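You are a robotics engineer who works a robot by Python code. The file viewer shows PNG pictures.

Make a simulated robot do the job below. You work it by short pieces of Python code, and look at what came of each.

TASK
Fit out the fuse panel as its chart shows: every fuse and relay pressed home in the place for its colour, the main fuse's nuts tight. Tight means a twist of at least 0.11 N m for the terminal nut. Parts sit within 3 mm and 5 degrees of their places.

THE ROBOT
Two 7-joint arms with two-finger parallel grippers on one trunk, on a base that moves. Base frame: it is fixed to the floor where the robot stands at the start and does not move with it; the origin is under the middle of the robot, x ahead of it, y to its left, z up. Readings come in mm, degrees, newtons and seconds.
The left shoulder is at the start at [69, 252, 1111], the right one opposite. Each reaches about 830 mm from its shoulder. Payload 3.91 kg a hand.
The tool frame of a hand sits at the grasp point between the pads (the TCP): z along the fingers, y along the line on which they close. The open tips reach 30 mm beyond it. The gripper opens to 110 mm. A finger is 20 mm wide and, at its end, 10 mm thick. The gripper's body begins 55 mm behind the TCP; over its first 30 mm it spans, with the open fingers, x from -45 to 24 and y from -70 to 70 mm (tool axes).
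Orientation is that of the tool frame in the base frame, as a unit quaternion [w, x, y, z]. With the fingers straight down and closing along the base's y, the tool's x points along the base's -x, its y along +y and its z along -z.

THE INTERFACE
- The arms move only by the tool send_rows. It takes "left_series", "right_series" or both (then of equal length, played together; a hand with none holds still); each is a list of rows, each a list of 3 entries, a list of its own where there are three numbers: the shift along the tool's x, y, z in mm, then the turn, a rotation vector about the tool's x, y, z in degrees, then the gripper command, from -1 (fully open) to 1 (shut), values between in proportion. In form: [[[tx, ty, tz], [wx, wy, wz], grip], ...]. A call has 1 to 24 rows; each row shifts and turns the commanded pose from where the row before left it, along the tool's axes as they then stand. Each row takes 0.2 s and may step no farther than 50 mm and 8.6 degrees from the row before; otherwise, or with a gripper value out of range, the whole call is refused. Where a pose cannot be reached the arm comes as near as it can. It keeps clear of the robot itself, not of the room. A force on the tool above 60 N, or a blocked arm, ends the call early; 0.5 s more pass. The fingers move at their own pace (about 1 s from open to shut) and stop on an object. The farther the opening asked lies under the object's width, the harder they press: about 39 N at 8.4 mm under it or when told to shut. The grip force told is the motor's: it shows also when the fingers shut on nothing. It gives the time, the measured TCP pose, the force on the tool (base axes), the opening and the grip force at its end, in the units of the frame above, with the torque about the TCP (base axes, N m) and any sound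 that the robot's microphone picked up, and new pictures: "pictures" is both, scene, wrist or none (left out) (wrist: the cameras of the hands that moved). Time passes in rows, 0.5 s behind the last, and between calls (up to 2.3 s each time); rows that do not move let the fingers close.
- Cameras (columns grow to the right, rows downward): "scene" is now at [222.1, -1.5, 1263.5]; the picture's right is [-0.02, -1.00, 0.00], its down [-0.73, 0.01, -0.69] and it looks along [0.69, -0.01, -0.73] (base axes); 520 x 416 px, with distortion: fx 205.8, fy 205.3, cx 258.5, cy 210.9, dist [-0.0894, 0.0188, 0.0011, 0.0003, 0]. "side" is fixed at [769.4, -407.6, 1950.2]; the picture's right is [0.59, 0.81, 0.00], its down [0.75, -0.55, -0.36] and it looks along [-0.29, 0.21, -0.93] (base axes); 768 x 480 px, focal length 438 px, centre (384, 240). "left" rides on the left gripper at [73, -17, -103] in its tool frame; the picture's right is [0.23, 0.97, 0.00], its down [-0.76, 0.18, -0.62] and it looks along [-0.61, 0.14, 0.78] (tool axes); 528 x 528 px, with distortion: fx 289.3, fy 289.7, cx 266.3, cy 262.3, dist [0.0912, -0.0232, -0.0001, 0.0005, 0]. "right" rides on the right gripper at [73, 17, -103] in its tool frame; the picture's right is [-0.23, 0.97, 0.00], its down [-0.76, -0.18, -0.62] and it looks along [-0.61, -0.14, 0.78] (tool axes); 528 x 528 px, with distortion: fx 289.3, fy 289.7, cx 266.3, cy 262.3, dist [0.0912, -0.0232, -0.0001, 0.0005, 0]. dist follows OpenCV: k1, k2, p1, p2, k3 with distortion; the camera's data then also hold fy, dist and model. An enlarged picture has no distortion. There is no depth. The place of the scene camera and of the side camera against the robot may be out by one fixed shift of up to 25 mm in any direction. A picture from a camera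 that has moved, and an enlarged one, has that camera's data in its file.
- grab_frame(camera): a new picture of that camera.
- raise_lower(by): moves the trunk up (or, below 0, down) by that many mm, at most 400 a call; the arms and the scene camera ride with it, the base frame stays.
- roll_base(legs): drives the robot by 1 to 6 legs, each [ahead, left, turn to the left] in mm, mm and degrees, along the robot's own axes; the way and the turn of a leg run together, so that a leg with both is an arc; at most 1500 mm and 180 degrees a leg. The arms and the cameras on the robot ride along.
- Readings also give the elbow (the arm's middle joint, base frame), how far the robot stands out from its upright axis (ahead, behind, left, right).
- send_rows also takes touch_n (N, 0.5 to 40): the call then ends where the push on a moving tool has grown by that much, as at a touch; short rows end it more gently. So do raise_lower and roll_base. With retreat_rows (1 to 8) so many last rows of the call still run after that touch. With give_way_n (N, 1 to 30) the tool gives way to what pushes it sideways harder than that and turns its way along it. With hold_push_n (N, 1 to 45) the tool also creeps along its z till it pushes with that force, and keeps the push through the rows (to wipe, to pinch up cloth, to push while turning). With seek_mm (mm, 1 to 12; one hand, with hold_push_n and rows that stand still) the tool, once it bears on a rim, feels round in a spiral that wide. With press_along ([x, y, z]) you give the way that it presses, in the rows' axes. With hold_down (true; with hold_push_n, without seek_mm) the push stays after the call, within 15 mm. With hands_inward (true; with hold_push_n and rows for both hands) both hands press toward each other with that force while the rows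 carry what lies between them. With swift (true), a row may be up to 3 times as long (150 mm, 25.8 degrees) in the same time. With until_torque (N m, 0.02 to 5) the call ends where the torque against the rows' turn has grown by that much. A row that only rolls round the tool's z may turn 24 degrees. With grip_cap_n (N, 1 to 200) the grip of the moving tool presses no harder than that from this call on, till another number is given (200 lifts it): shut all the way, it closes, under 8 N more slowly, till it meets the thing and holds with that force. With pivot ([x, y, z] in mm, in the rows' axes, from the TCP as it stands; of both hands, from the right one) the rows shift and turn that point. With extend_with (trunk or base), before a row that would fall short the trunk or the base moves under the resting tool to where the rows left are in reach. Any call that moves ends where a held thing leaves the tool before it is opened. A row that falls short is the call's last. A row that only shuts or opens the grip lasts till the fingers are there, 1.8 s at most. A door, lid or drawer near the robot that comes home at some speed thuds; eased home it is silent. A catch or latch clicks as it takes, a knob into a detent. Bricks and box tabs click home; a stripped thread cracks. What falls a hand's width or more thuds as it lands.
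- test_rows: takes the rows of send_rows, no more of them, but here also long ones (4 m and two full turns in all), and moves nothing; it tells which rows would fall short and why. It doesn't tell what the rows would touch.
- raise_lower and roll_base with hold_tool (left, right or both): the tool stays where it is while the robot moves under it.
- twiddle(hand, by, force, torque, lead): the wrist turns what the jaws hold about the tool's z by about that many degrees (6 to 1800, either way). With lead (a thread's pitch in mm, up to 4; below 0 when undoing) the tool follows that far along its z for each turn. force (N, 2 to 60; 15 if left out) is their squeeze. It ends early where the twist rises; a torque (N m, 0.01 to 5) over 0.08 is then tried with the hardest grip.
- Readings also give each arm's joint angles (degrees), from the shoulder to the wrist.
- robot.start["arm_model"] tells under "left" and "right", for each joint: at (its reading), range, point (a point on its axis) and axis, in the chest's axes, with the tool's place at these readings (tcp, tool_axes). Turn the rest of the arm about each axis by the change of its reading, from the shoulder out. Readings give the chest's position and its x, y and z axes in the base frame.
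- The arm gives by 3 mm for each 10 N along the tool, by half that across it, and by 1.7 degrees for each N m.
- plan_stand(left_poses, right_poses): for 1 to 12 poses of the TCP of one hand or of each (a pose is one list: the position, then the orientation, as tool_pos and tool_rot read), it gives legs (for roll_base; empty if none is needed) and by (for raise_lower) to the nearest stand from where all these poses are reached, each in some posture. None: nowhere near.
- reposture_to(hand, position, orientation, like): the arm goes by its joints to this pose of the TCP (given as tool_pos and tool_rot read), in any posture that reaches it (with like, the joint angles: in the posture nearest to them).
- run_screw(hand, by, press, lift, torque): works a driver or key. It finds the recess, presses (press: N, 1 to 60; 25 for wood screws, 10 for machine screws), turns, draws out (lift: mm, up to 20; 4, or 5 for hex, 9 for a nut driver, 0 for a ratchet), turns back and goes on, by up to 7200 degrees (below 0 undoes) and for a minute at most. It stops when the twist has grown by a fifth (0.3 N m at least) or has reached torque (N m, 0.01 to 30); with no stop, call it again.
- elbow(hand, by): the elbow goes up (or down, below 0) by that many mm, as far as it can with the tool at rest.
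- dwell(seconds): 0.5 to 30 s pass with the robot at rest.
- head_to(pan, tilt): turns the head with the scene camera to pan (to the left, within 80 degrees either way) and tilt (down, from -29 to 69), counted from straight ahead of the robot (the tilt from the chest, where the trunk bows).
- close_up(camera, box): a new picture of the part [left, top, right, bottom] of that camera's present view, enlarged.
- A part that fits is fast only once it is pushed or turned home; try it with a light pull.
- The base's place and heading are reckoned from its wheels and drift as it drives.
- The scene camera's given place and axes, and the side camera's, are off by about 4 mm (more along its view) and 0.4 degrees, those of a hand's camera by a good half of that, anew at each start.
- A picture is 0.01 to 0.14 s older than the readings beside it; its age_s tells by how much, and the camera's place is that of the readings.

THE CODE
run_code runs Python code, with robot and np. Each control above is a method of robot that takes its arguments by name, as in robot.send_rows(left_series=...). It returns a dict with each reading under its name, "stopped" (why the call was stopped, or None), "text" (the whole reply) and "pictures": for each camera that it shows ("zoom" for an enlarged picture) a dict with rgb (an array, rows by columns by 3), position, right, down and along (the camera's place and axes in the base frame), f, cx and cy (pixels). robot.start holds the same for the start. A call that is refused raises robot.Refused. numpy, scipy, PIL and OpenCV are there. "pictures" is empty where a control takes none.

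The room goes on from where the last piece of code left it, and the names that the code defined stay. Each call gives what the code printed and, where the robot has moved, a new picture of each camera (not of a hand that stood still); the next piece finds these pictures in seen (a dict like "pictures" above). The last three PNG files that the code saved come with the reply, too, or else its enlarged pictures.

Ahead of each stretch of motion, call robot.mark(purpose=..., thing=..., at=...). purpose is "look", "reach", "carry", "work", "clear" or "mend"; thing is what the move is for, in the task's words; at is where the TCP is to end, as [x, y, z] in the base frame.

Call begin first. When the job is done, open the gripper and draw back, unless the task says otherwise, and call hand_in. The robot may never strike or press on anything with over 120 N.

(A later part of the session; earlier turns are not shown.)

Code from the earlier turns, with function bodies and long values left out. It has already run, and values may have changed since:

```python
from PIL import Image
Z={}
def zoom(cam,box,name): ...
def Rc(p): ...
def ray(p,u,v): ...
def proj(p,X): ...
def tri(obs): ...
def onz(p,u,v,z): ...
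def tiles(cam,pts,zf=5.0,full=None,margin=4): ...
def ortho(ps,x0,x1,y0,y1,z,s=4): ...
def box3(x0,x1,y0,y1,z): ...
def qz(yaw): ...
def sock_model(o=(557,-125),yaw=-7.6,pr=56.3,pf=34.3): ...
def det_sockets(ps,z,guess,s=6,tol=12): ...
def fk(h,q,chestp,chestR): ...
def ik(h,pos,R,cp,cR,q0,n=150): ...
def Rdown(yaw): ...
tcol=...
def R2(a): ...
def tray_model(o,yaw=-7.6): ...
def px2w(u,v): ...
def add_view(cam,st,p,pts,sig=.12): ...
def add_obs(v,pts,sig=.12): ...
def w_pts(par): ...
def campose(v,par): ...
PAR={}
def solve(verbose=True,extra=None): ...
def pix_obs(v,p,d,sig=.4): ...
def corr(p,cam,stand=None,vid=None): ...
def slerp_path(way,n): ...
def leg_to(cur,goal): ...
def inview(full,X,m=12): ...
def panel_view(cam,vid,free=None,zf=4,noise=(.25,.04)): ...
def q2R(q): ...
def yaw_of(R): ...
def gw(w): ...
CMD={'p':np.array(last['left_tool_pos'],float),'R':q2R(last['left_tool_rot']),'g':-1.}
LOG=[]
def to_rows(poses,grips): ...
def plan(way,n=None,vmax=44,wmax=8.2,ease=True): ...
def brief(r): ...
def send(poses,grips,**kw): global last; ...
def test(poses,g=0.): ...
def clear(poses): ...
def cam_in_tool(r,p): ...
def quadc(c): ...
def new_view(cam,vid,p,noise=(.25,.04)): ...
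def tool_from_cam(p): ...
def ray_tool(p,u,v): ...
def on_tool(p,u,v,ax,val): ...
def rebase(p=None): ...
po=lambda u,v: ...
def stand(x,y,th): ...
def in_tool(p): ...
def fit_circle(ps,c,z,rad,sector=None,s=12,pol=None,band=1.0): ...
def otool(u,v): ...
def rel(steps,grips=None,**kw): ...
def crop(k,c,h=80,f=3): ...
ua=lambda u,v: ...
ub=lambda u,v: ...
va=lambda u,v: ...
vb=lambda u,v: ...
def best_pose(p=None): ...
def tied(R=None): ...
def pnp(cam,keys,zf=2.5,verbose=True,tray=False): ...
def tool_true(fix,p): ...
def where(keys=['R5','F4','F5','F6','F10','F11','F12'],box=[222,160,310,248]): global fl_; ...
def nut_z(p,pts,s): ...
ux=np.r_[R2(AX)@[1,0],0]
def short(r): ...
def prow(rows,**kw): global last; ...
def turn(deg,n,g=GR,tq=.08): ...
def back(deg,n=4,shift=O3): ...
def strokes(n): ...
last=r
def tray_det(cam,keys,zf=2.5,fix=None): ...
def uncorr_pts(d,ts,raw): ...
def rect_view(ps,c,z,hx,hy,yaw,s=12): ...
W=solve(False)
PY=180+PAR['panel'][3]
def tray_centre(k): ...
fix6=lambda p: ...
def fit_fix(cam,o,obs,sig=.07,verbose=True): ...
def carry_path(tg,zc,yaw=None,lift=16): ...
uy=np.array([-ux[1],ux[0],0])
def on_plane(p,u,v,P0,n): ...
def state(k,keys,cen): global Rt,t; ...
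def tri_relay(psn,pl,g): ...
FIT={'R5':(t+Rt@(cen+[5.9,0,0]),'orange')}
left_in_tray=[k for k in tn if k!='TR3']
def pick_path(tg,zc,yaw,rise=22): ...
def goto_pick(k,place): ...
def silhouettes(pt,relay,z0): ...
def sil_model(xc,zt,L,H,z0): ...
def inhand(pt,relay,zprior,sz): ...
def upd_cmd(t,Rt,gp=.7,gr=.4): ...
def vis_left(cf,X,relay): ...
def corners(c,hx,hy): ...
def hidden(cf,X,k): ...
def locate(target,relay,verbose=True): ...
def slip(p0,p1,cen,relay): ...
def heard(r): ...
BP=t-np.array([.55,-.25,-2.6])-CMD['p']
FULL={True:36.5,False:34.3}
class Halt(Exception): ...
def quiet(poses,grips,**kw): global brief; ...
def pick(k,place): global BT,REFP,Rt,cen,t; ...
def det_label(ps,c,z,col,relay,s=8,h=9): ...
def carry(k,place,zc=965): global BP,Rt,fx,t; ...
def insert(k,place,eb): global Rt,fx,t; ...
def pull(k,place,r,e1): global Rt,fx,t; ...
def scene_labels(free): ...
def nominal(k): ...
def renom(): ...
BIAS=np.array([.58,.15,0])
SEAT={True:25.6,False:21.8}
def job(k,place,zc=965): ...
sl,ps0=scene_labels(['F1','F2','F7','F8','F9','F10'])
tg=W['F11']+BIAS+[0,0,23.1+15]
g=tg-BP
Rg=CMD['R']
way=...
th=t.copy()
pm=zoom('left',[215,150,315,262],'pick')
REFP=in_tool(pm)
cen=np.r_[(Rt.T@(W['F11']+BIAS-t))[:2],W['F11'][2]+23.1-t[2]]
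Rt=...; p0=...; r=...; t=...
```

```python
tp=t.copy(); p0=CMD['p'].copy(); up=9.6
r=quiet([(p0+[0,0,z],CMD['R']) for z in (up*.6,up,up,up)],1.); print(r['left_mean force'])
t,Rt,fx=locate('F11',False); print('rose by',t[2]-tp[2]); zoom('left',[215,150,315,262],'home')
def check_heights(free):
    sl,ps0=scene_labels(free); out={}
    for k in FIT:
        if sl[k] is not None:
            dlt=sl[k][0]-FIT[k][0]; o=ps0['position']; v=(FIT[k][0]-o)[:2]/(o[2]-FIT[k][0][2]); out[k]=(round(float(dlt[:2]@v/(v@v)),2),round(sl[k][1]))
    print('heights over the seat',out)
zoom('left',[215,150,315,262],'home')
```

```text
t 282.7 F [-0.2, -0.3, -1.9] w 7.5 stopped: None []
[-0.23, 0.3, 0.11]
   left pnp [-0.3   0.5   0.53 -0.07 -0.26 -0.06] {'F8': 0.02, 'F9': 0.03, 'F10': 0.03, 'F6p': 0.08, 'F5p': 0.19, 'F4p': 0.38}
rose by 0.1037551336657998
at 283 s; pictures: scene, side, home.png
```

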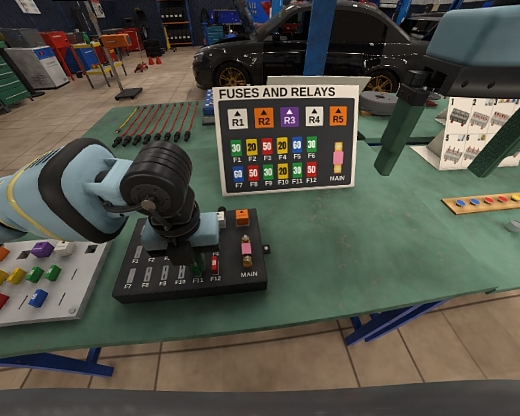

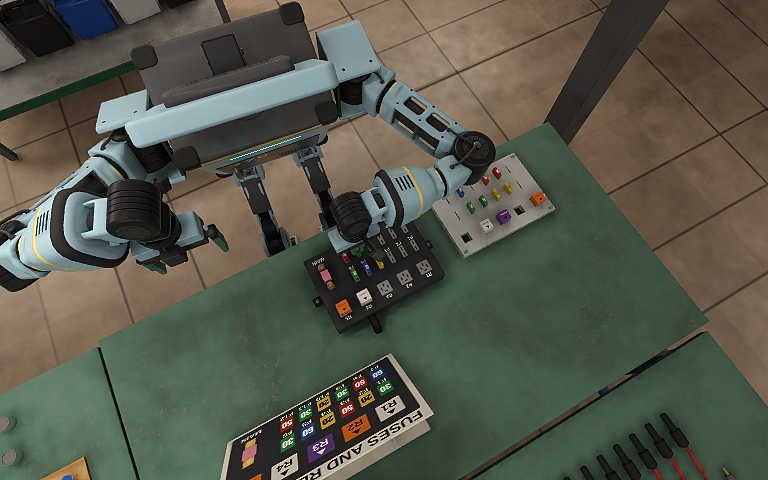

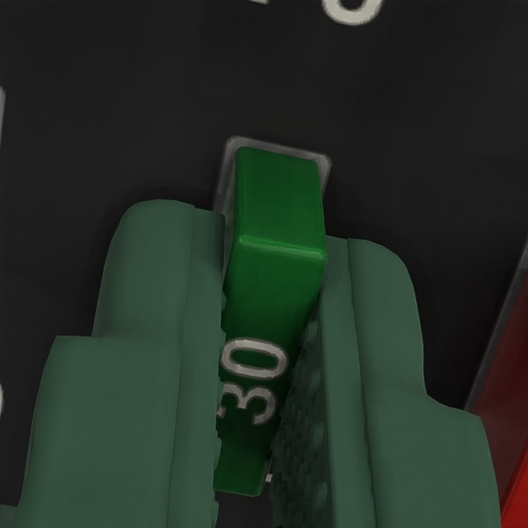

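```python
p0=CMD['p'].copy()
r=quiet([(p0+[0,0,.9],CMD['R'])]*3,1.); print(r['left_mean force'])
t,Rt,fx=locate('F11',False,False); print('rose by',t[2]-tp[2])
print({c:PAR['lab_'+c] for c in ['green','yellow','red','blue']})
LAB={'green':0,'red':0.,'blue':.15,'yellow':.38}
def nominal(k): return W[k]+(6.8*ux+[0,0,25.85] if k[0]=='R' else (-.25+LAB[FIT[k][1]])*ux+.07*uy+[0,0,21.85])
renom()
def insert(k,place,eb):
    global t,Rt,fx
    relay=k[1]=='R'; d=-eb[:2]*1.1; dz=eb[2]+FULL[relay]-SEAT[relay]
    robot.mark(purpose='work',thing=f"{'relay' if relay else 'fuse'} ({tcol[k]}) into {place}",at=[t[0]+d[0],t[1]+d[1],t[2]-dz])
    zs=[1,eb[2]-1.5,eb[2]+.7,eb[2]+3]+list(np.linspace(eb[2]+3,dz+8.5,6)[1:]); p0=CMD['p'].copy()
    r=quiet([(p0+[d[0],d[1],-z],CMD['R']) for z in zs],1.,touch_n=28); snap=heard(r)
    t,Rt,fx=locate(place,relay,False); e1=t+Rt@cen-W[place]; print('   pressed: top - socket',e1)
    if r['stopped'] or not snap or abs(e1[2]-SEAT[relay])>1.: zoom('left',[205,110,345,270],'stuck'); raise Halt('press')
    pull(k,place,r,e1)
def pull(k,place,r,e1):
    global t,Rt,fx
    relay=k[1]=='R'; p0=CMD['p'].copy(); up=.5*(r['left_contact_force'][2]+3.5)*(.49 if relay else .45)+.5*(8.5+e1[2]-SEAT[relay]+1.7)
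    r=quiet([(p0+[0,0,z],CMD['R']) for z in (up*.7,up,up,up,up)],1.); F=r['left_mean force']
    t,Rt,fx=locate(place,relay,False); e2=t+Rt@cen-W[place]; s,q=slip(REFP,in_tool(zoom('left',[205,110,345,270] if relay else [215,150,315,262],'home')),cen,relay)
    print('   pull',F,'top - socket',e2,'slip',s)
    if F[2]>-1.5 or F[2]<-6.5 or e2[2]-e1[2]>.4: raise Halt('pull')
    FIT[place]=(None,tcol[k]); renom(); print(place,'home')
if t[2]-tp[2]<.35 and r['left_mean force'][2]<-2.5:
    job('TM4','F10'); check_heights(['F1','F2','F7','F8','R1','R2'])
```

```text
t 283.4 F [-0.5, -1.6, -5.5] w 7.5 stopped: None []
[-0.66, -0.07, -5.36]
rose by 0.22087572106272546
{'green': array([ 0.11, -0.01]), 'yellow': array([ 0.06, -0.  ]), 'red': array([-0.05,  0.01]), 'blue': array([-0.14, -0.01])}
== F10 yellow TM4
   t 288.6 F [-0.5, 0.6, -0.2] w 7.5 stopped: None []
   in hand: silhouettes alone [ -0.1  -15.95] with prior -15.14 [  0.14 -15.56]
   arrival error [0.77 0.39 0.14]
   t 292.7 F [-0.1, -0.7, 0.6] w 7.5 stopped: None []
   left pnp [-0.17 -0.07 -0.88 -0.19  0.01 -0.01] {'F7': 0.04, 'F8': 0.05, 'F9': 0.07, 'F6p': 0.09, 'F12p': 0.12, 'F5p': 0.04, 'F4p': 0.02}
   blades - slots [0.13 0.46 5.34] yaw -0.23 tilt [0.01 0.37] slip [0.06 0.  ] 0.92
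   t 294.8 F [1.9, 3.5, 22.4] w 7.5 stopped: None ['heard: snap']
   pressed: top - socket [ 0.64  0.3  22.27]
   t 295.9 F [-0.5, 0.2, -6.6] w 7.4 stopped: None []
   pull [0.06, 0.05, -6.0] top - socket [ 0.81  0.27 22.34] slip [0.06 0.  ]
F10 home
scene pnp [ 0.11  0.03  0.29 -0.02 -0.02  0.08] {'F7': 0.04, 'F8': 0.04}
heights over the seat {'R5': (0.32, 38), 'F6': (0.49, 38), 'F12': (0.59, 34), 'R4': (0.27, 38), 'F11': (1.27, 33), 'F10': (-0.64, 10)}
at 296 s; pictures: scene, left, side, pick.png, hover.png, home.png
```

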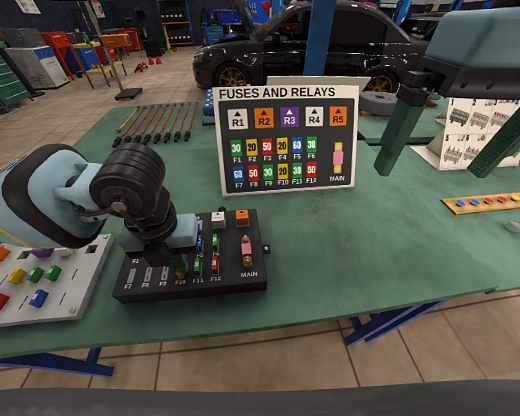

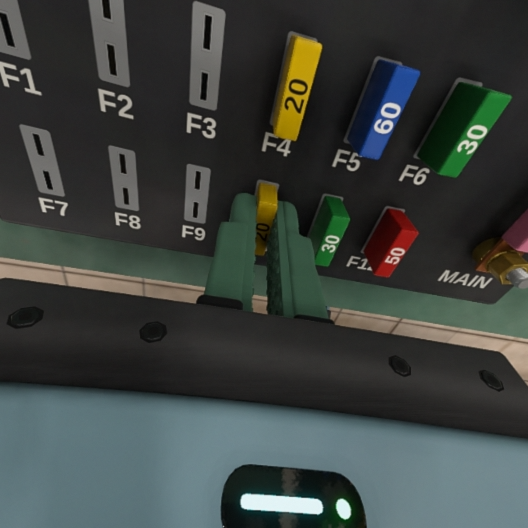

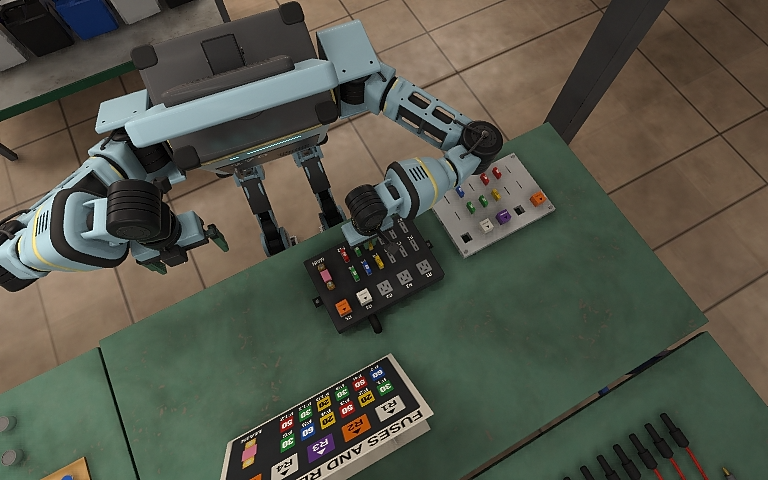

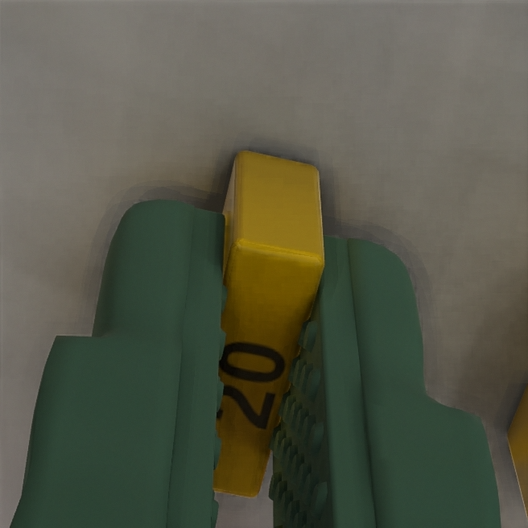

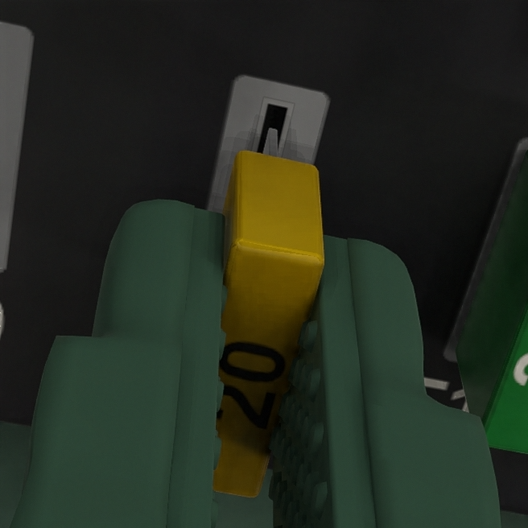

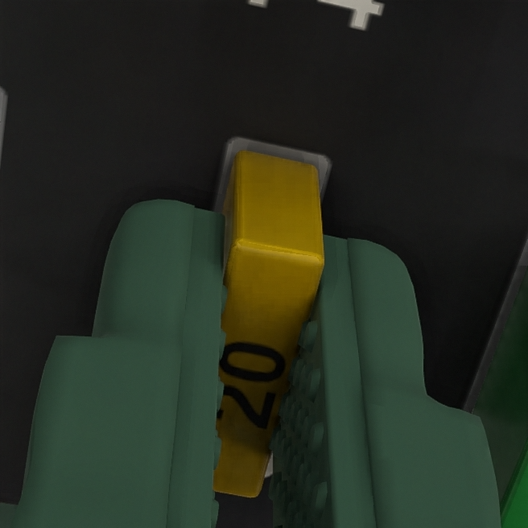

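```python
full=robot.grab_frame(camera='left')['pictures']['left']; t,Rt,fx=locate('F10',False)
ks=['F11','F12','F6','F5']
tl=[fx(p) for p in tiles('left',np.vstack([corners(FIT[k][0],14,12) for k in ks]),4,full)]
sl,ps0=scene_labels(['F7','F8','F9','F1'])
for k in ks:
    a=det_label(tl,FIT[k][0],FIT[k][0][2],FIT[k][1],False)
    print(k,'hand',None if a is None else (a[0]-FIT[k][0],round(a[1])),'scene',None if sl[k] is None else (sl[k][0]-FIT[k][0],round(sl[k][1])))
    if a is not None and sl[k] is not None:
        X,e=tri([(tl[0],*proj(tl[0],a[0])[0]),(ps0,*proj(ps0,sl[k][0])[0])]); print('   both',X-FIT[k][0],e)
zoom('scene',[168,250,224,286],'a'); zoom('left',[290,180,430,290],'b')
```

```text
left pnp [ 1.51  0.2  -0.25 -0.14 -0.02 -0.05] {'F7': 0.02, 'F8': 0.03, 'F9': 0.07, 'F6p': 0.09, 'F12p': 0.1, 'F5p': 0.03, 'F4p': 0.04}
scene pnp [ 0.11  0.    0.3  -0.02 -0.02  0.08] {'F7': 0.04, 'F8': 0.04}
F11 hand (array([ 0.61, -0.19,  0.  ]), 38) scene (array([ 0.95, -0.39,  0.  ]), 33)
   both [ 0.78 -0.28  0.17] [0.15 0.15]
F12 hand (array([0.12, 0.06, 0.  ]), 39) scene (array([ 0.38, -0.19,  0.  ]), 34)
   both [ 0.23 -0.05  0.08] [0.17 0.17]
F6 hand (array([-0.07, -0.05,  0.  ]), 39) scene (array([ 0.38, -0.06,  0.  ]), 38)
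   both [0.06 0.01 0.28] [0.13 0.13]
F5 hand (array([0.03, 0.  , 0.  ]), 44) scene None
at 296 s; pictures: a.png, b.png
```

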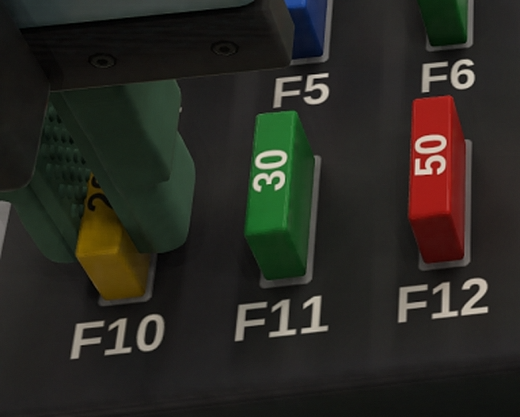

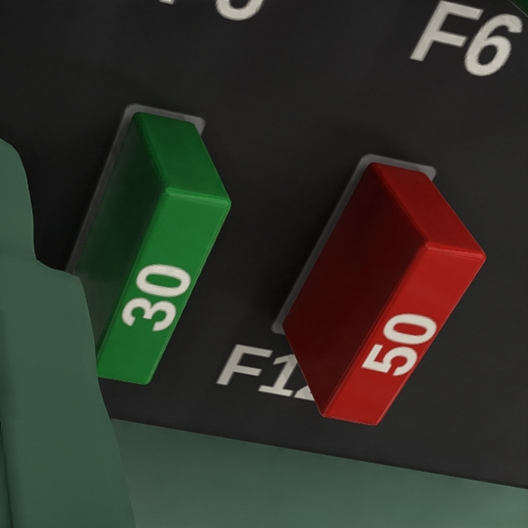

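```python
EXTRA={'F11':np.array([.6,-.2,0])}
def nominal(k): return W[k]+EXTRA.get(k,0)+(6.8*ux+[0,0,25.85] if k[0]=='R' else (-.25+LAB[FIT[k][1]])*ux+.07*uy+[0,0,21.85])
renom()
def pull(k,place,r,e1):
    global t,Rt,fx
    relay=k[1]=='R'; p0=CMD['p'].copy(); up=.5*(r['left_contact_force'][2]+3.5)*(.49 if relay else .43)+.5*(8.5+e1[2]-SEAT[relay]+(1.9 if relay else 1.1))
    r=quiet([(p0+[0,0,z],CMD['R']) for z in (up*.7,up,up,up,up)],1.); F=r['left_mean force']
    t,Rt,fx=locate(place,relay,False); e2=t+Rt@cen-W[place]; s,q=slip(REFP,in_tool(zoom('left',[205,110,345,270] if relay else [215,150,315,262],'home')),cen,relay)
    print('   pull',F,'top - socket',e2,'slip',s)
    FIT[place]=(None,tcol[k]); renom()
    if F[2]>-1.5 or F[2]<-6.5 or e2[2]-e1[2]>.4: raise Halt('pull')
    print(place,'home')
job('TR2','R3'); job('TN4','F3')
```

```text
== R3 purple TR2
   t 301.0 F [0.6, 0.5, 0.2] w 27.0 stopped: None []
   in hand: silhouettes alone [  0.16 -14.01] with prior -13.48 [  0.31 -13.76]
   arrival error [ 0.18  0.26 -0.52]
   t 304.3 F [-0.3, -0.6, 0.1] w 27.0 stopped: None []
   left pnp [ 0.32 -0.22  0.26  0.15  0.01  0.08] {'R2': 0.02, 'F1': 0.01, 'F2': 0.02, 'R5p': 0.04, 'R4p': 0.04}
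   blades - slots [-0.42  0.43  5.34] yaw -0.14 tilt [0.06 0.2 ] slip [0. 0.] 0.98
   t 306.4 F [1.2, 1.8, 18.2] w 27.0 stopped: None ['heard: snap']
   pressed: top - socket [ 0.9  -0.06 26.11]
   t 307.5 F [-0.1, -1.6, -2.9] w 27.0 stopped: None []
   pull [-0.02, -0.14, -2.05] top - socket [ 0.97 -0.1  26.07] slip [0. 0.]
R3 home
== F3 red TN4
   t 312.5 F [0.8, -0.2, 0.2] w 7.5 stopped: None []
   left pnp [ 0.58 -0.99 -0.6  -0.01 -0.02  0.01] {'TM3': 0.02, 'TN3': 0.03}
   in hand: silhouettes alone [ -0.23 -14.46] with prior -14.68 [ -0.33 -14.62]
   arrival error [ 0.2  -0.7  -0.32]
   t 315.8 F [-0.2, -0.3, -0.3] w 7.5 stopped: None []
   left pnp [ 0.25  0.06  0.3  -0.02  0.09 -0.01] {'F1': 0.0, 'F2': 0.03, 'F7': 0.07, 'F6p': 0.11, 'F12p': 0.12, 'F5p': 0.08, 'R3p': 0.1}
   blades - slots [ 0.65 -1.01  4.17] yaw -0.21 tilt [0.2  0.05] slip [0. 0.] 0.97
   t 317.9 F [2.3, 0.2, 16.6] w 7.5 stopped: None ['heard: snap']
   pressed: top - socket [ 0.41  0.18 21.81]
   t 318.9 F [4.5, -2.2, -1.8] w 7.5 stopped: None []
   pull [2.7, -1.75, -2.11] top - socket [ 0.45  0.18 21.82] slip [0. 0.]
F3 home
at 319 s; pictures: scene, left, side, pick.png, hover.png, home.png
```

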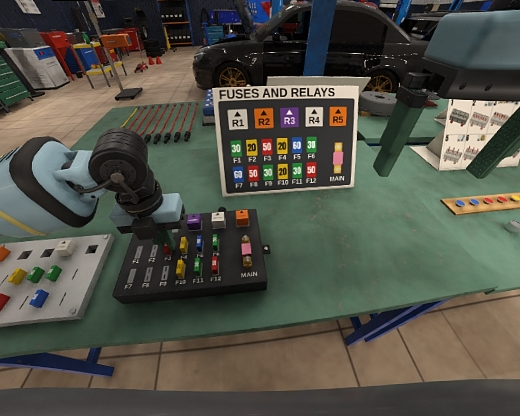

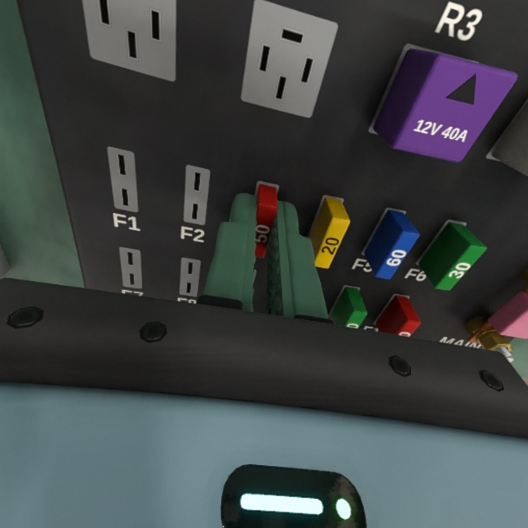

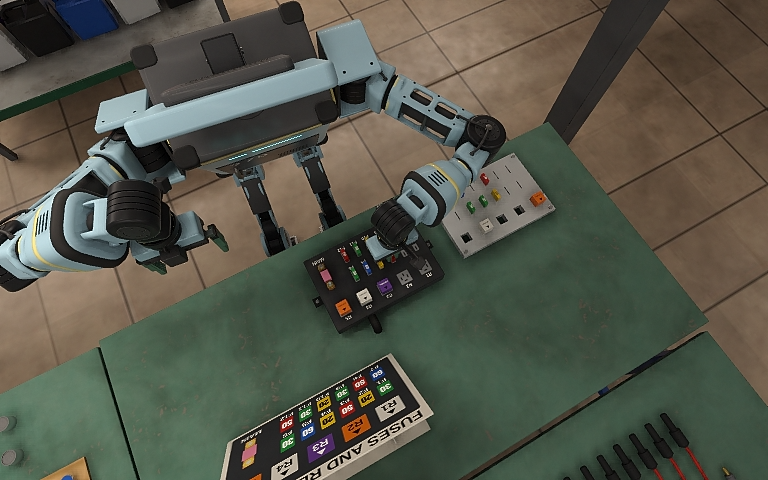

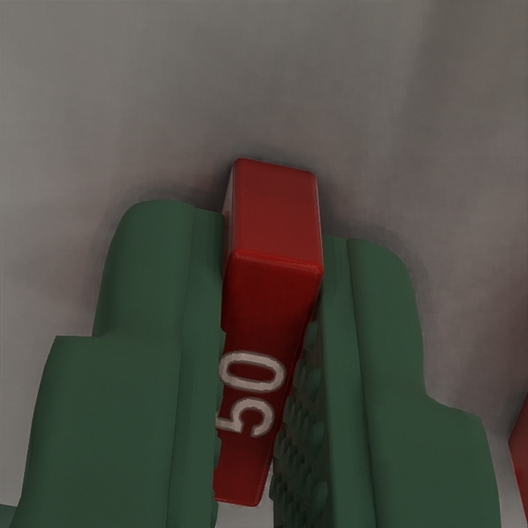

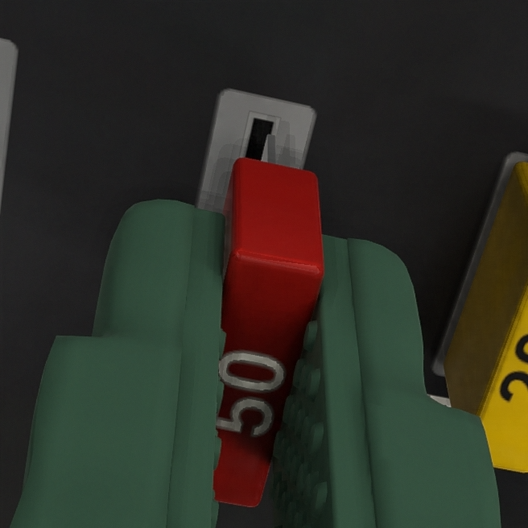

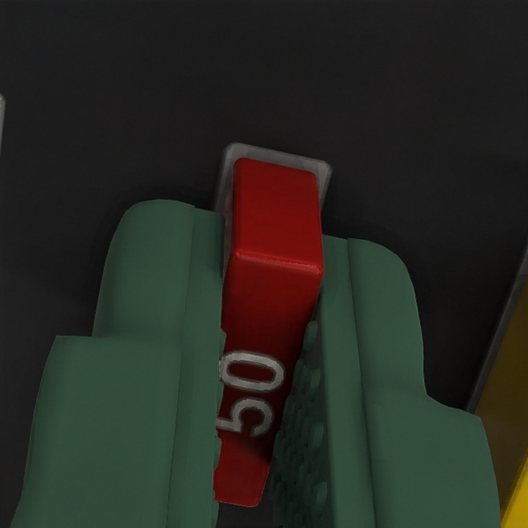

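```python
def pull(k,place,r,e1):
    global t,Rt,fx
    relay=k[1]=='R'; p0=CMD['p'].copy(); up=.5*(r['left_contact_force'][2]+3.5)*(.49 if relay else .43)+.5*(8.5+e1[2]-SEAT[relay]+(3.2 if relay else 1.8))
    r=quiet([(p0+[0,0,z],CMD['R']) for z in (up*.7,up,up,up,up)],1.); F=r['left_mean force']
    t,Rt,fx=locate(place,relay,False); e2=t+Rt@cen-W[place]; s,q=slip(REFP,in_tool(zoom('left',[205,110,345,270] if relay else [215,150,315,262],'home')),cen,relay)
    print('   pull',F,'top - socket',e2,'slip',s)
    FIT[place]=(None,tcol[k]); renom()
    if F[2]>-1.5 or F[2]<-6.5 or e2[2]-e1[2]>.4: raise Halt('pull')
    print(place,'home')
job('TM2','F9'); job('TR4','R2')
```

```text
== F9 green TM2
   t 323.2 F [0.7, 1.0, -0.1] w 7.5 stopped: None []
   left pnp [-0.03  0.48  1.03  0.01  0.   -0.03] {'TR1': 0.02, 'TM3': 0.03}
   in hand: silhouettes alone [  0.78 -14.98] with prior -15.29 [  0.65 -15.21]
   arrival error [-1.14  0.17  0.29]
   t 326.1 F [0.1, 0.0, -0.1] w 7.5 stopped: None []
   left pnp [-1.18  0.5  -0.25 -0.15  0.07 -0.11] {'F7': 0.01, 'F8': 0.03, 'F12p': 0.07, 'F5p': 0.02, 'F11p': 0.03, 'F4p': 0.07, 'F3p': 0.07}
   blades - slots [-0.46 -0.49  5.06] yaw -0.24 tilt [-0.03  0.3 ] slip [0. 0.] 0.97
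   t 328.2 F [-0.2, 1.5, 19.2] w 7.5 stopped: None ['heard: snap']
   pressed: top - socket [ 0.6   0.26 21.71]
   t 329.3 F [0.0, -3.2, -4.7] w 7.5 stopped: None []
   pull [0.14, -3.62, -4.24] top - socket [ 0.75  0.38 21.77] slip [ 0.   -0.06]
F9 home
== R2 orange TR4
   t 334.6 F [0.8, -0.2, 0.0] w 26.8 stopped: None []
   in hand: silhouettes alone [ -0.34 -13.62] with prior -12.57 [ -0.04 -13.13]
   arrival error [ 1.05 -0.58 -1.43]
   t 338.0 F [-0.2, -0.1, 0.3] w 26.8 stopped: None []
   left pnp [ 2.3  -0.51 -0.54  0.02  0.05 -0.05] {'R1': 0.03, 'F1': 0.01, 'F6p': 0.07, 'R4p': 0.02, 'R3p': 0.07}
   blades - slots [ 0.1  -0.04  6.81] yaw -0.18 tilt [0.19 0.14] slip [0. 0.] 0.97
   t 340.1 F [4.0, 0.9, 21.2] w 26.8 stopped: None ['heard: snap']
   pressed: top - socket [ 0.9  -0.06 26.23]
   t 341.2 F [2.1, -2.0, -4.4] w 26.8 stopped: None []
   pull [2.23, -1.84, -3.8] top - socket [ 0.96 -0.08 26.23] slip [0. 0.]
R2 home
at 341 s; pictures: scene, left, side, pick.png, hover.png, home.png
```

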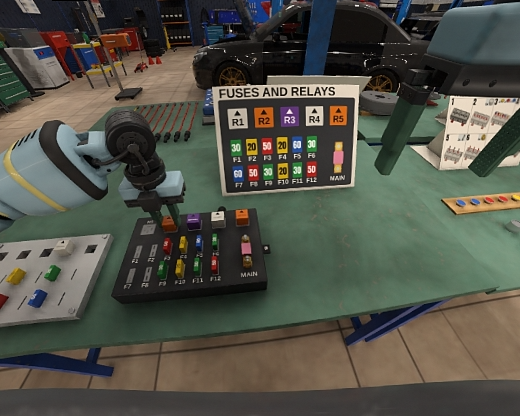

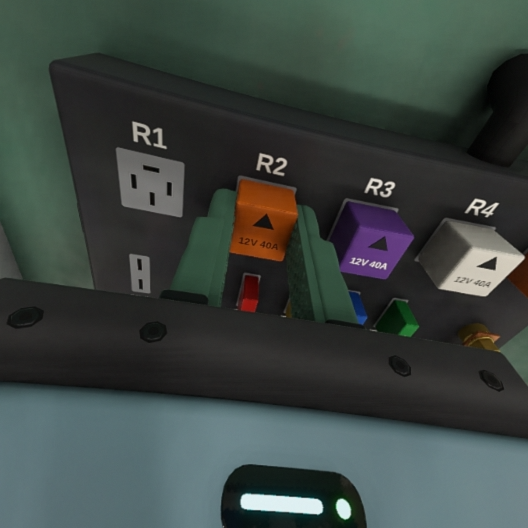

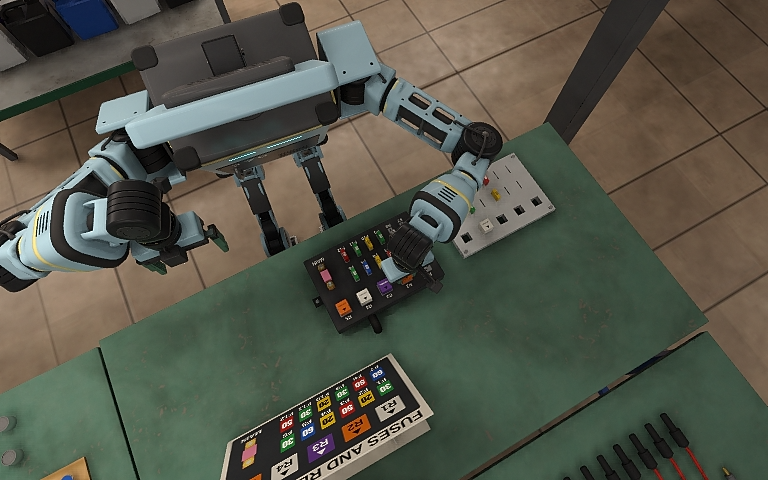

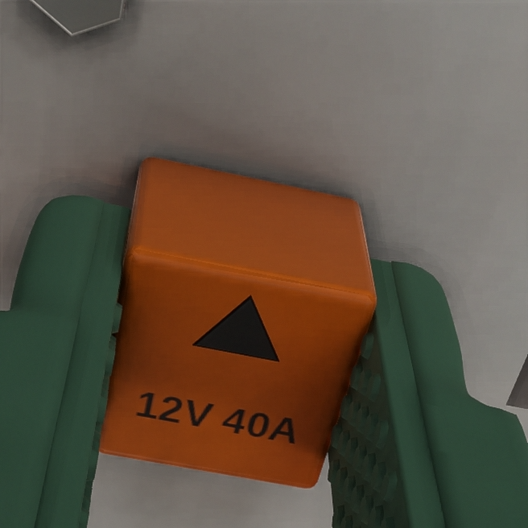

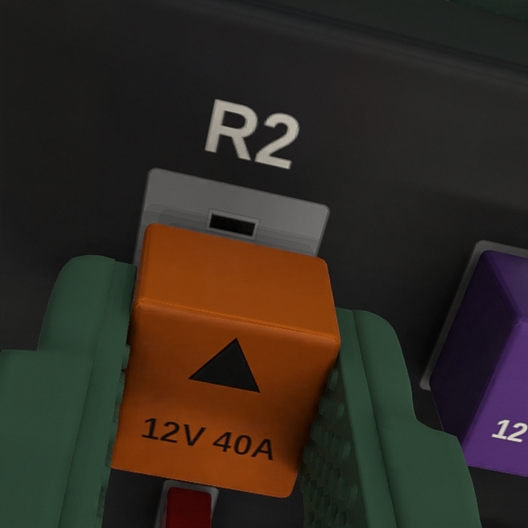

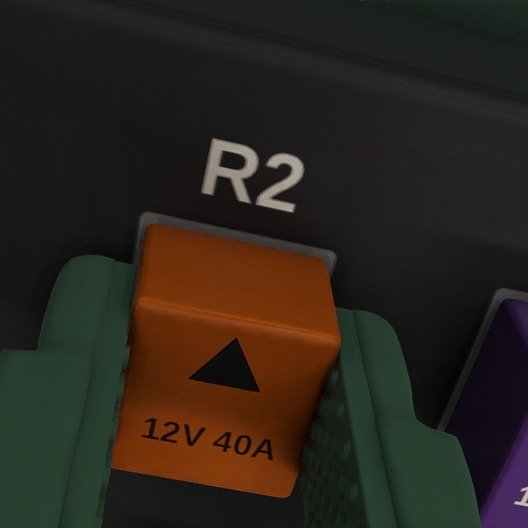

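```python
print(last['left_joint angles'],last['left_elbow'],left_in_tray)
job('TM3','F2'); job('TN3','F8')
print(last['left_joint angles'],last['left_elbow'])
```

```text
[108.1, 41.4, -73.7, 103.2, -95.9, 100.5, 66.2] [438.4, 101.7, 1070.5] ['TR1', 'TM1', 'TM3', 'TN1', 'TN3']
== F2 yellow TM3
   t 346.1 F [0.3, 0.4, 0.6] w 8.0 stopped: None []
   in hand: silhouettes alone [  0.22 -16.19] with prior -16.97 [ -0.01 -16.57]
   arrival error [0.79 0.1  1.97]
   t 349.0 F [0.2, 0.0, 0.5] w 8.0 stopped: None []
   left pnp [-0.42 -0.43  1.52 -0.02  0.07 -0.07] {'F1': 0.04, 'F6p': 0.14, 'F12p': 0.07, 'F5p': 0.05, 'F11p': 0.04, 'F4p': 0.13, 'R2p': 0.13}
   blades - slots [-1.27  0.03  5.64] yaw -0.09 tilt [0.19 0.13] slip [0. 0.] 0.95
   t 351.1 F [-2.4, 2.8, 17.8] w 8.0 stopped: None ['heard: snap']
   pressed: top - socket [ 0.71  0.12 21.42]
   t 352.2 F [-3.0, 1.2, -2.3] w 8.0 stopped: None []
   pull [-2.01, 0.72, -2.3] top - socket [ 0.84  0.13 21.45] slip [0. 0.]
F2 home
== F8 red TN3
   t 356.4 F [0.1, 0.2, -0.4] w 8.0 stopped: None []
   in hand: silhouettes alone [  1.62 -14.83] with prior -14.22 [  1.8  -14.54]
   arrival error [-1.12 -0.88 -0.78]
   t 359.2 F [0.7, -0.9, 0.1] w 8.0 stopped: None []
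   left pnp [ 0.85  0.08  0.44  0.01 -0.05  0.02] {'F7': 0.02, 'F11p': 0.05, 'F4p': 0.09, 'F10p': 0.21, 'F3p': 0.13, 'F2p': 0.1}
   blades - slots [ 0.02 -0.57  4.77] yaw -0.14 tilt [0.09 0.26] slip [0. 0.] 0.96
   t 361.3 F [-0.7, 0.8, 18.8] w 8.0 stopped: None ['heard: snap']
   pressed: top - socket [ 0.62  0.32 22.07]
   t 362.4 F [-0.1, -3.3, -4.3] w 8.0 stopped: None []
   pull [0.07, -3.06, -4.58] top - socket [ 0.79  0.32 22.14] slip [0. 0.]
F8 home
[108.7, 55.0, -75.7, 130.8, -90.6, 97.7, 81.1] [401.0, 167.6, 1078.5]
at 362 s; pictures: scene, left, side, pick.png, hover.png, home.png
```

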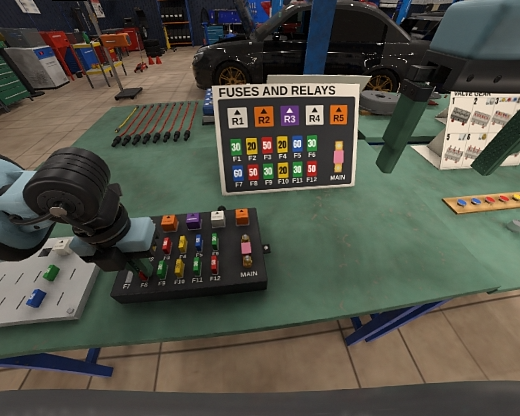

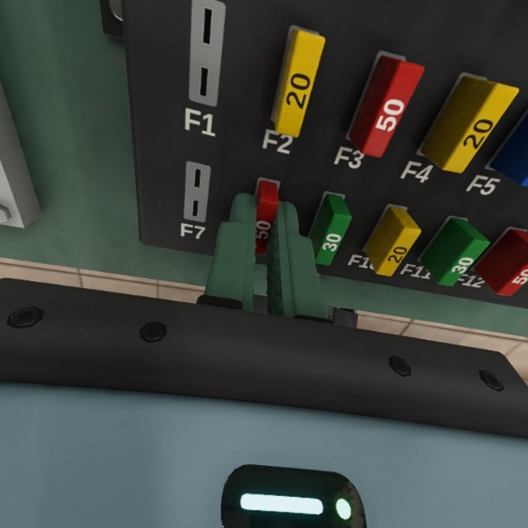

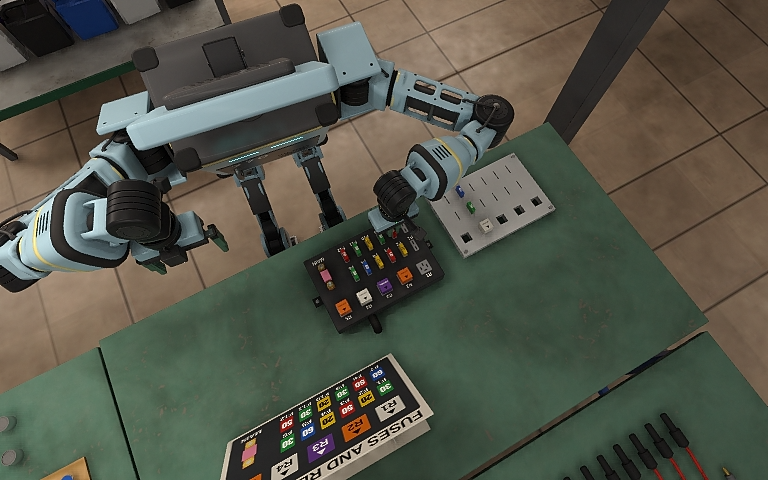

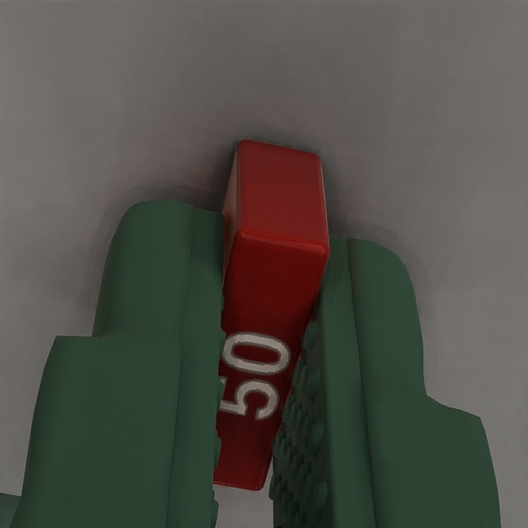

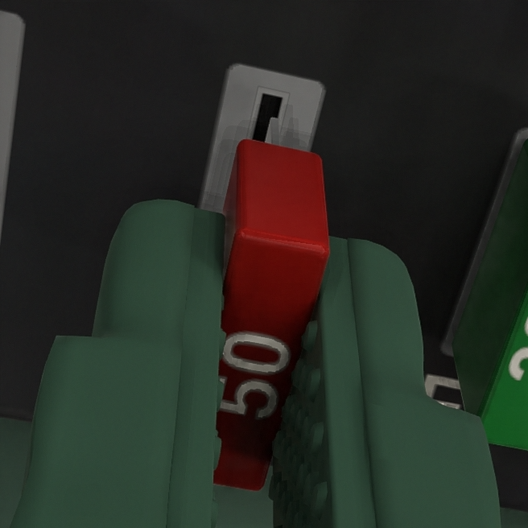

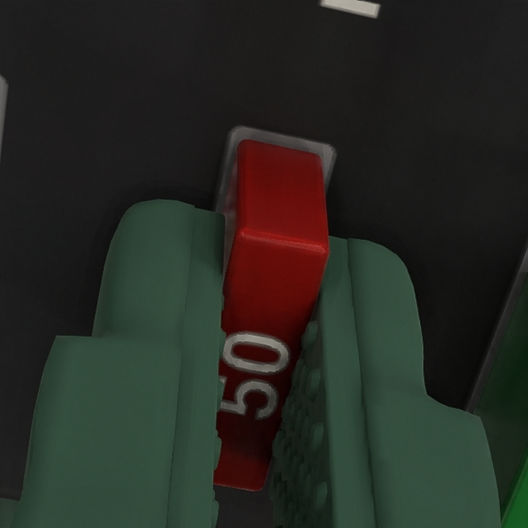

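```python
job('TR1','R1'); job('TM1','F1')
```

```text
== R1 white TR1
   t 366.8 F [0.6, -0.2, 0.0] w 26.8 stopped: None []
   in hand: silhouettes alone [  0.91 -14.08] with prior -13.90 [  0.96 -13.99]
   arrival error [-0.11  0.67 -0.1 ]
   t 369.3 F [0.7, -0.1, 0.2] w 26.8 stopped: None []
   left pnp [ 0.65 -0.28  0.31  0.02  0.1  -0.02] {'F6p': 0.06, 'F5p': 0.17, 'R3p': 0.06, 'R2p': 0.06}
   blades - slots [-0.65 -0.95  6.04] yaw -0.28 tilt [0.29 0.17] slip [0. 0.] 0.99
   t 371.5 F [0.1, -0.3, 2.1] w 26.8 stopped: stopped in row 9 (left hand): the force on the tool changed by as much as was asked; the commanded pose now lies on the row's line, as far along as the tool got []
   pressed: top - socket [ 2.15  1.81 37.59]
Traceback (most recent call last):
  File "code90", line 2, in <module>
    job('TR1','R1'); job('TM1','F1')
    ~~~^^^^^^^^^^^^
  File "code81", line 7, in job
    print('==',place,tcol[k],k); pick(k,place); eb=carry(k,place,zc); insert(k,place,eb); renom()
                                                                      ~~~~~~^^^^^^^^^^^^
  File "code85", line 16, in insert
    if r['stopped'] or not snap or abs(e1[2]-SEAT[relay])>1.: zoom('left',[205,110,345,270],'stuck'); raise Halt('press')
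                                                                                                      ^^^^^^^^^^^^^^^^^^^
Halt: press
at 372 s; pictures: scene, left, side, pick.png, hover.png, stuck.png
```

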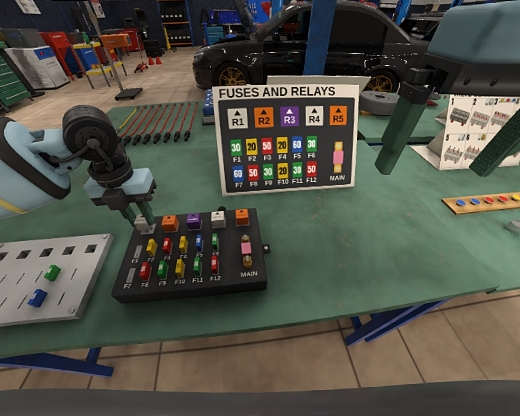

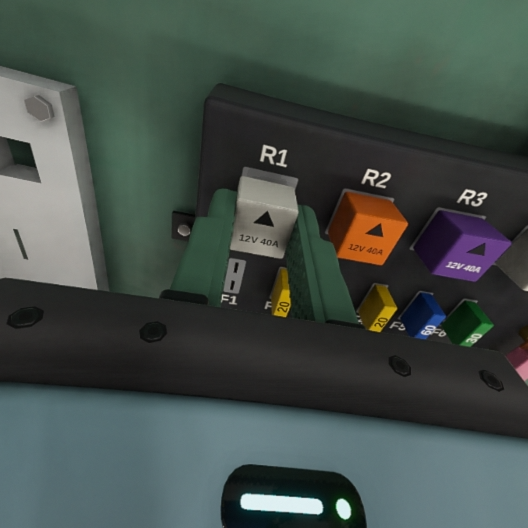

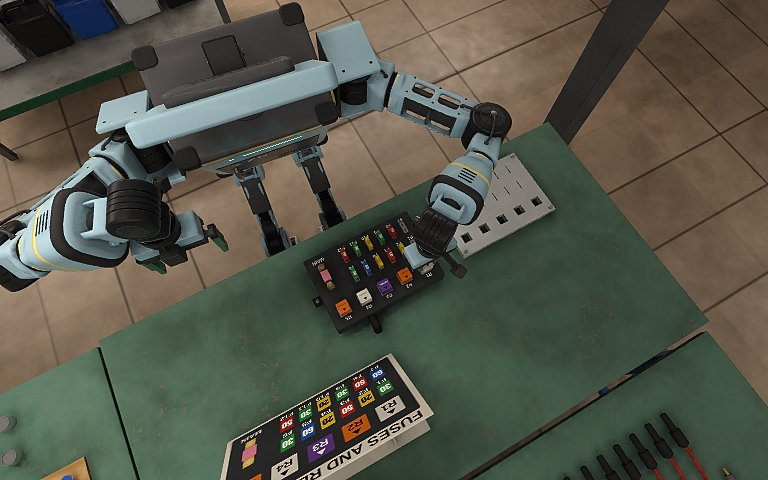

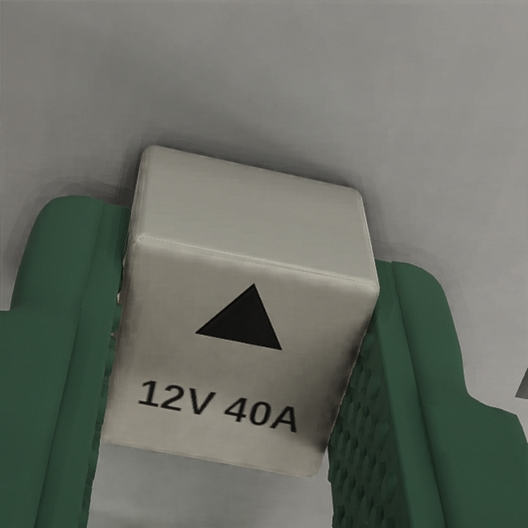

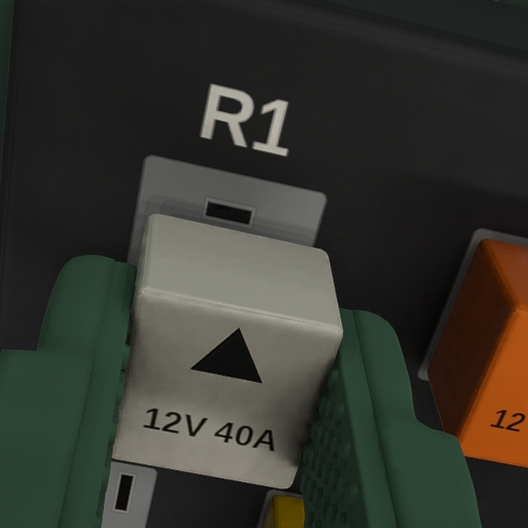

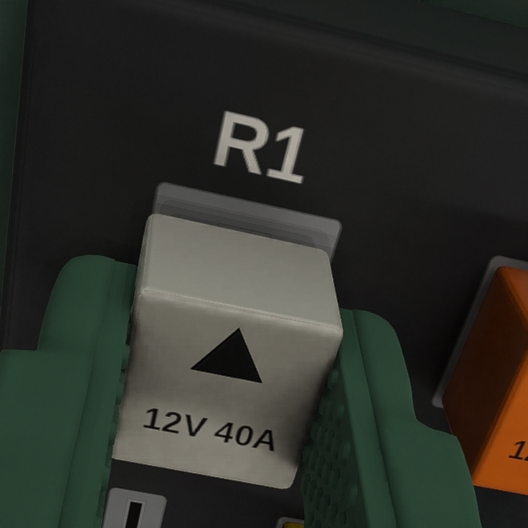

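```python
t,Rt,fx=locate('R1',True); pm=Z['stuck']; pt=in_tool(pm); print(slip(REFP,pt,cen,True),cen,det_label([pt],cen+[5.9,0,0],cen[2],'white',True))
print('top - socket',t+Rt@cen-W['R1'],'tilt',np.degrees(Rt[:2,2]),'yaw',np.degrees(np.arctan2(Rt[1,0],Rt[0,0]))-PAR['panel'][3])
pl=fx(pm); print('socket far corners',[R2(-PAR['panel'][3])@(onz(pl,*u,W['R1'][2])-W['R1'])[:2] for u in [(158,182),(343,221)]])
A=rect_view([pl],W['R1'],W['R1'][2],25,22,PAR['panel'][3],12); Image.fromarray(A).save('a.png')
zoom('scene',[122,200,172,245],'b'); print(last['left_tool_pos'],best_pose()[2],last['left_joint angles'],last['chest position'])
print(LOG[-2][1]['left_tool_pos'],LOG[-2][1]['left_joint angles'],LOG[-2][1]['chest position'],LOG[-2][0])
```

```text
left pnp [ 1.39 -0.39  0.42  0.07  0.11 -0.05] {'F6p': 0.03, 'F4p': 0.14, 'R3p': 0.06, 'R2p': 0.12}
(array([0., 0.]), 0.988815426826477) [  0.96  -0.22 -13.99] (array([  6.83,  -0.24, -13.99]), np.float64(37.550612745098036))
top - socket [ 2.15  1.81 37.6 ] tilt [-0.13  0.18] yaw -0.15419713029829296
socket far corners [array([15.22, 15.26]), array([ 15.45, -14.96])]
[555.9, -126.2, 946.1] [[ 554.92 -126.62  946.81]
 [ 555.9  -126.2   946.1 ]
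 [ 556.63 -126.57  947.69]] [110.0, 50.1, -74.0, 105.3, -93.3, 99.9, 60.3] [51.9, -266.3, 1122.1]
[556.1, -127.9, 951.4] [110.1, 49.5, -72.9, 105.3, -92.7, 101.3, 60.7] [52.3, -266.2, 1120.9] [ 554.94 -128.64  951.64]
at 372 s; pictures: a.png, b.png
```

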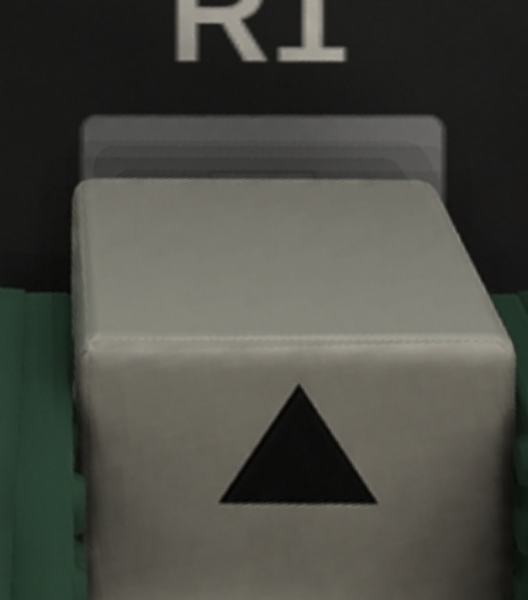

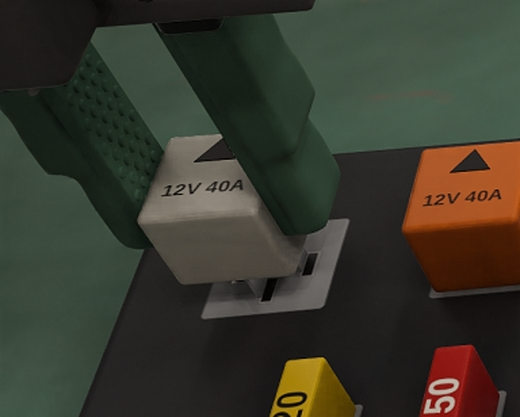

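```python
CMD.update(p=t-BP,R=Rdown(PY))
robot.mark(purpose='mend',thing='relay (white) into R1',at=[t[0]-1.1,t[1]-1.65,t[2]-11.5])
p0=CMD['p'].copy()
r=quiet([(p0+[-.2,-.3,2],CMD['R']),(p0+[-1.1,-1.6,2.2],CMD['R'])],1.)
t,Rt,fx=locate('R1',True); BR=np.array([.85,0,0]); eb=t+Rt@(cen-[0,0,37])-W['R1']-BR; print('blades - slots',eb,np.degrees(Rt[:2,2]))
zoom('left',[205,110,345,270],'hover')
```

```text
t 372.3 F [0.3, 0.0, 0.0] w 26.8 stopped: None []
   left pnp [ 0.53  0.09  0.01 -0.03  0.07 -0.14] {'F6p': 0.04, 'R3p': 0.04, 'R2p': 0.04}
blades - slots [-0.07  0.18  1.  ] [-0.07  0.33]
at 372 s; pictures: scene, side, hover.png
```

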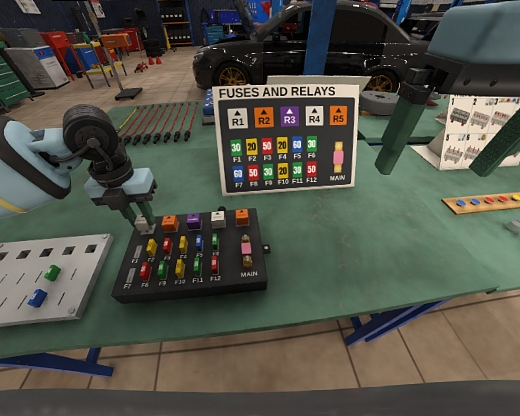

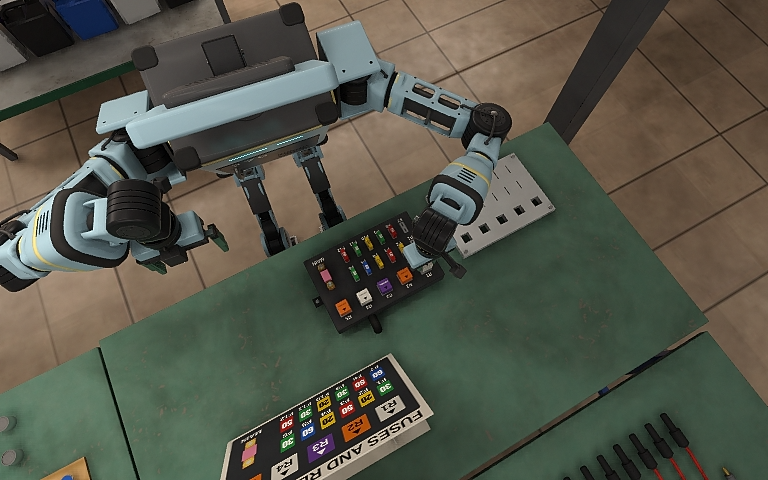

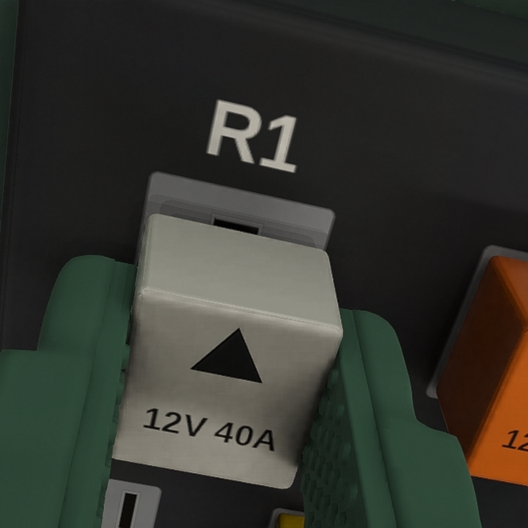

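```python
p0=CMD['p'].copy(); keepR=CMD['R']
r=quiet([(p0+[0,-.1,-z],CMD['R']) for z in (1.5,3.5,5.5)],1.,touch_n=12)
t,Rt,fx=locate('R1',True,False); e=t+Rt@cen-W['R1']; print('top - socket',e)
if not r['stopped'] and e[2]<35:
    p0=CMD['p'].copy(); dz=38.0-5.5-SEAT[True]+8.5
    r=quiet([(p0+[0,0,-z],CMD['R']) for z in np.linspace(0,dz,6)[1:]],1.,touch_n=28)
    t,Rt,fx=locate('R1',True,False); e1=t+Rt@cen-W['R1']; print('pressed',e1)
    if heard(r) and not r['stopped'] and e1[2]<26.6: pull('TR1','R1',r,e1)
```

```text
t 373.2 F [1.7, -0.9, 2.8] w 26.8 stopped: None []
top - socket [ 0.7  -0.18 34.36]
   t 374.6 F [1.8, 0.9, 17.9] w 26.8 stopped: None ['heard: snap']
pressed [ 0.7  -0.27 25.97]
   t 375.7 F [4.1, -2.5, -4.5] w 26.8 stopped: None []
   pull [3.09, -1.1, -4.43] top - socket [ 0.8  -0.28 26.02] slip [0. 0.]
R1 home
at 376 s; pictures: scene, left, side, home.png
```

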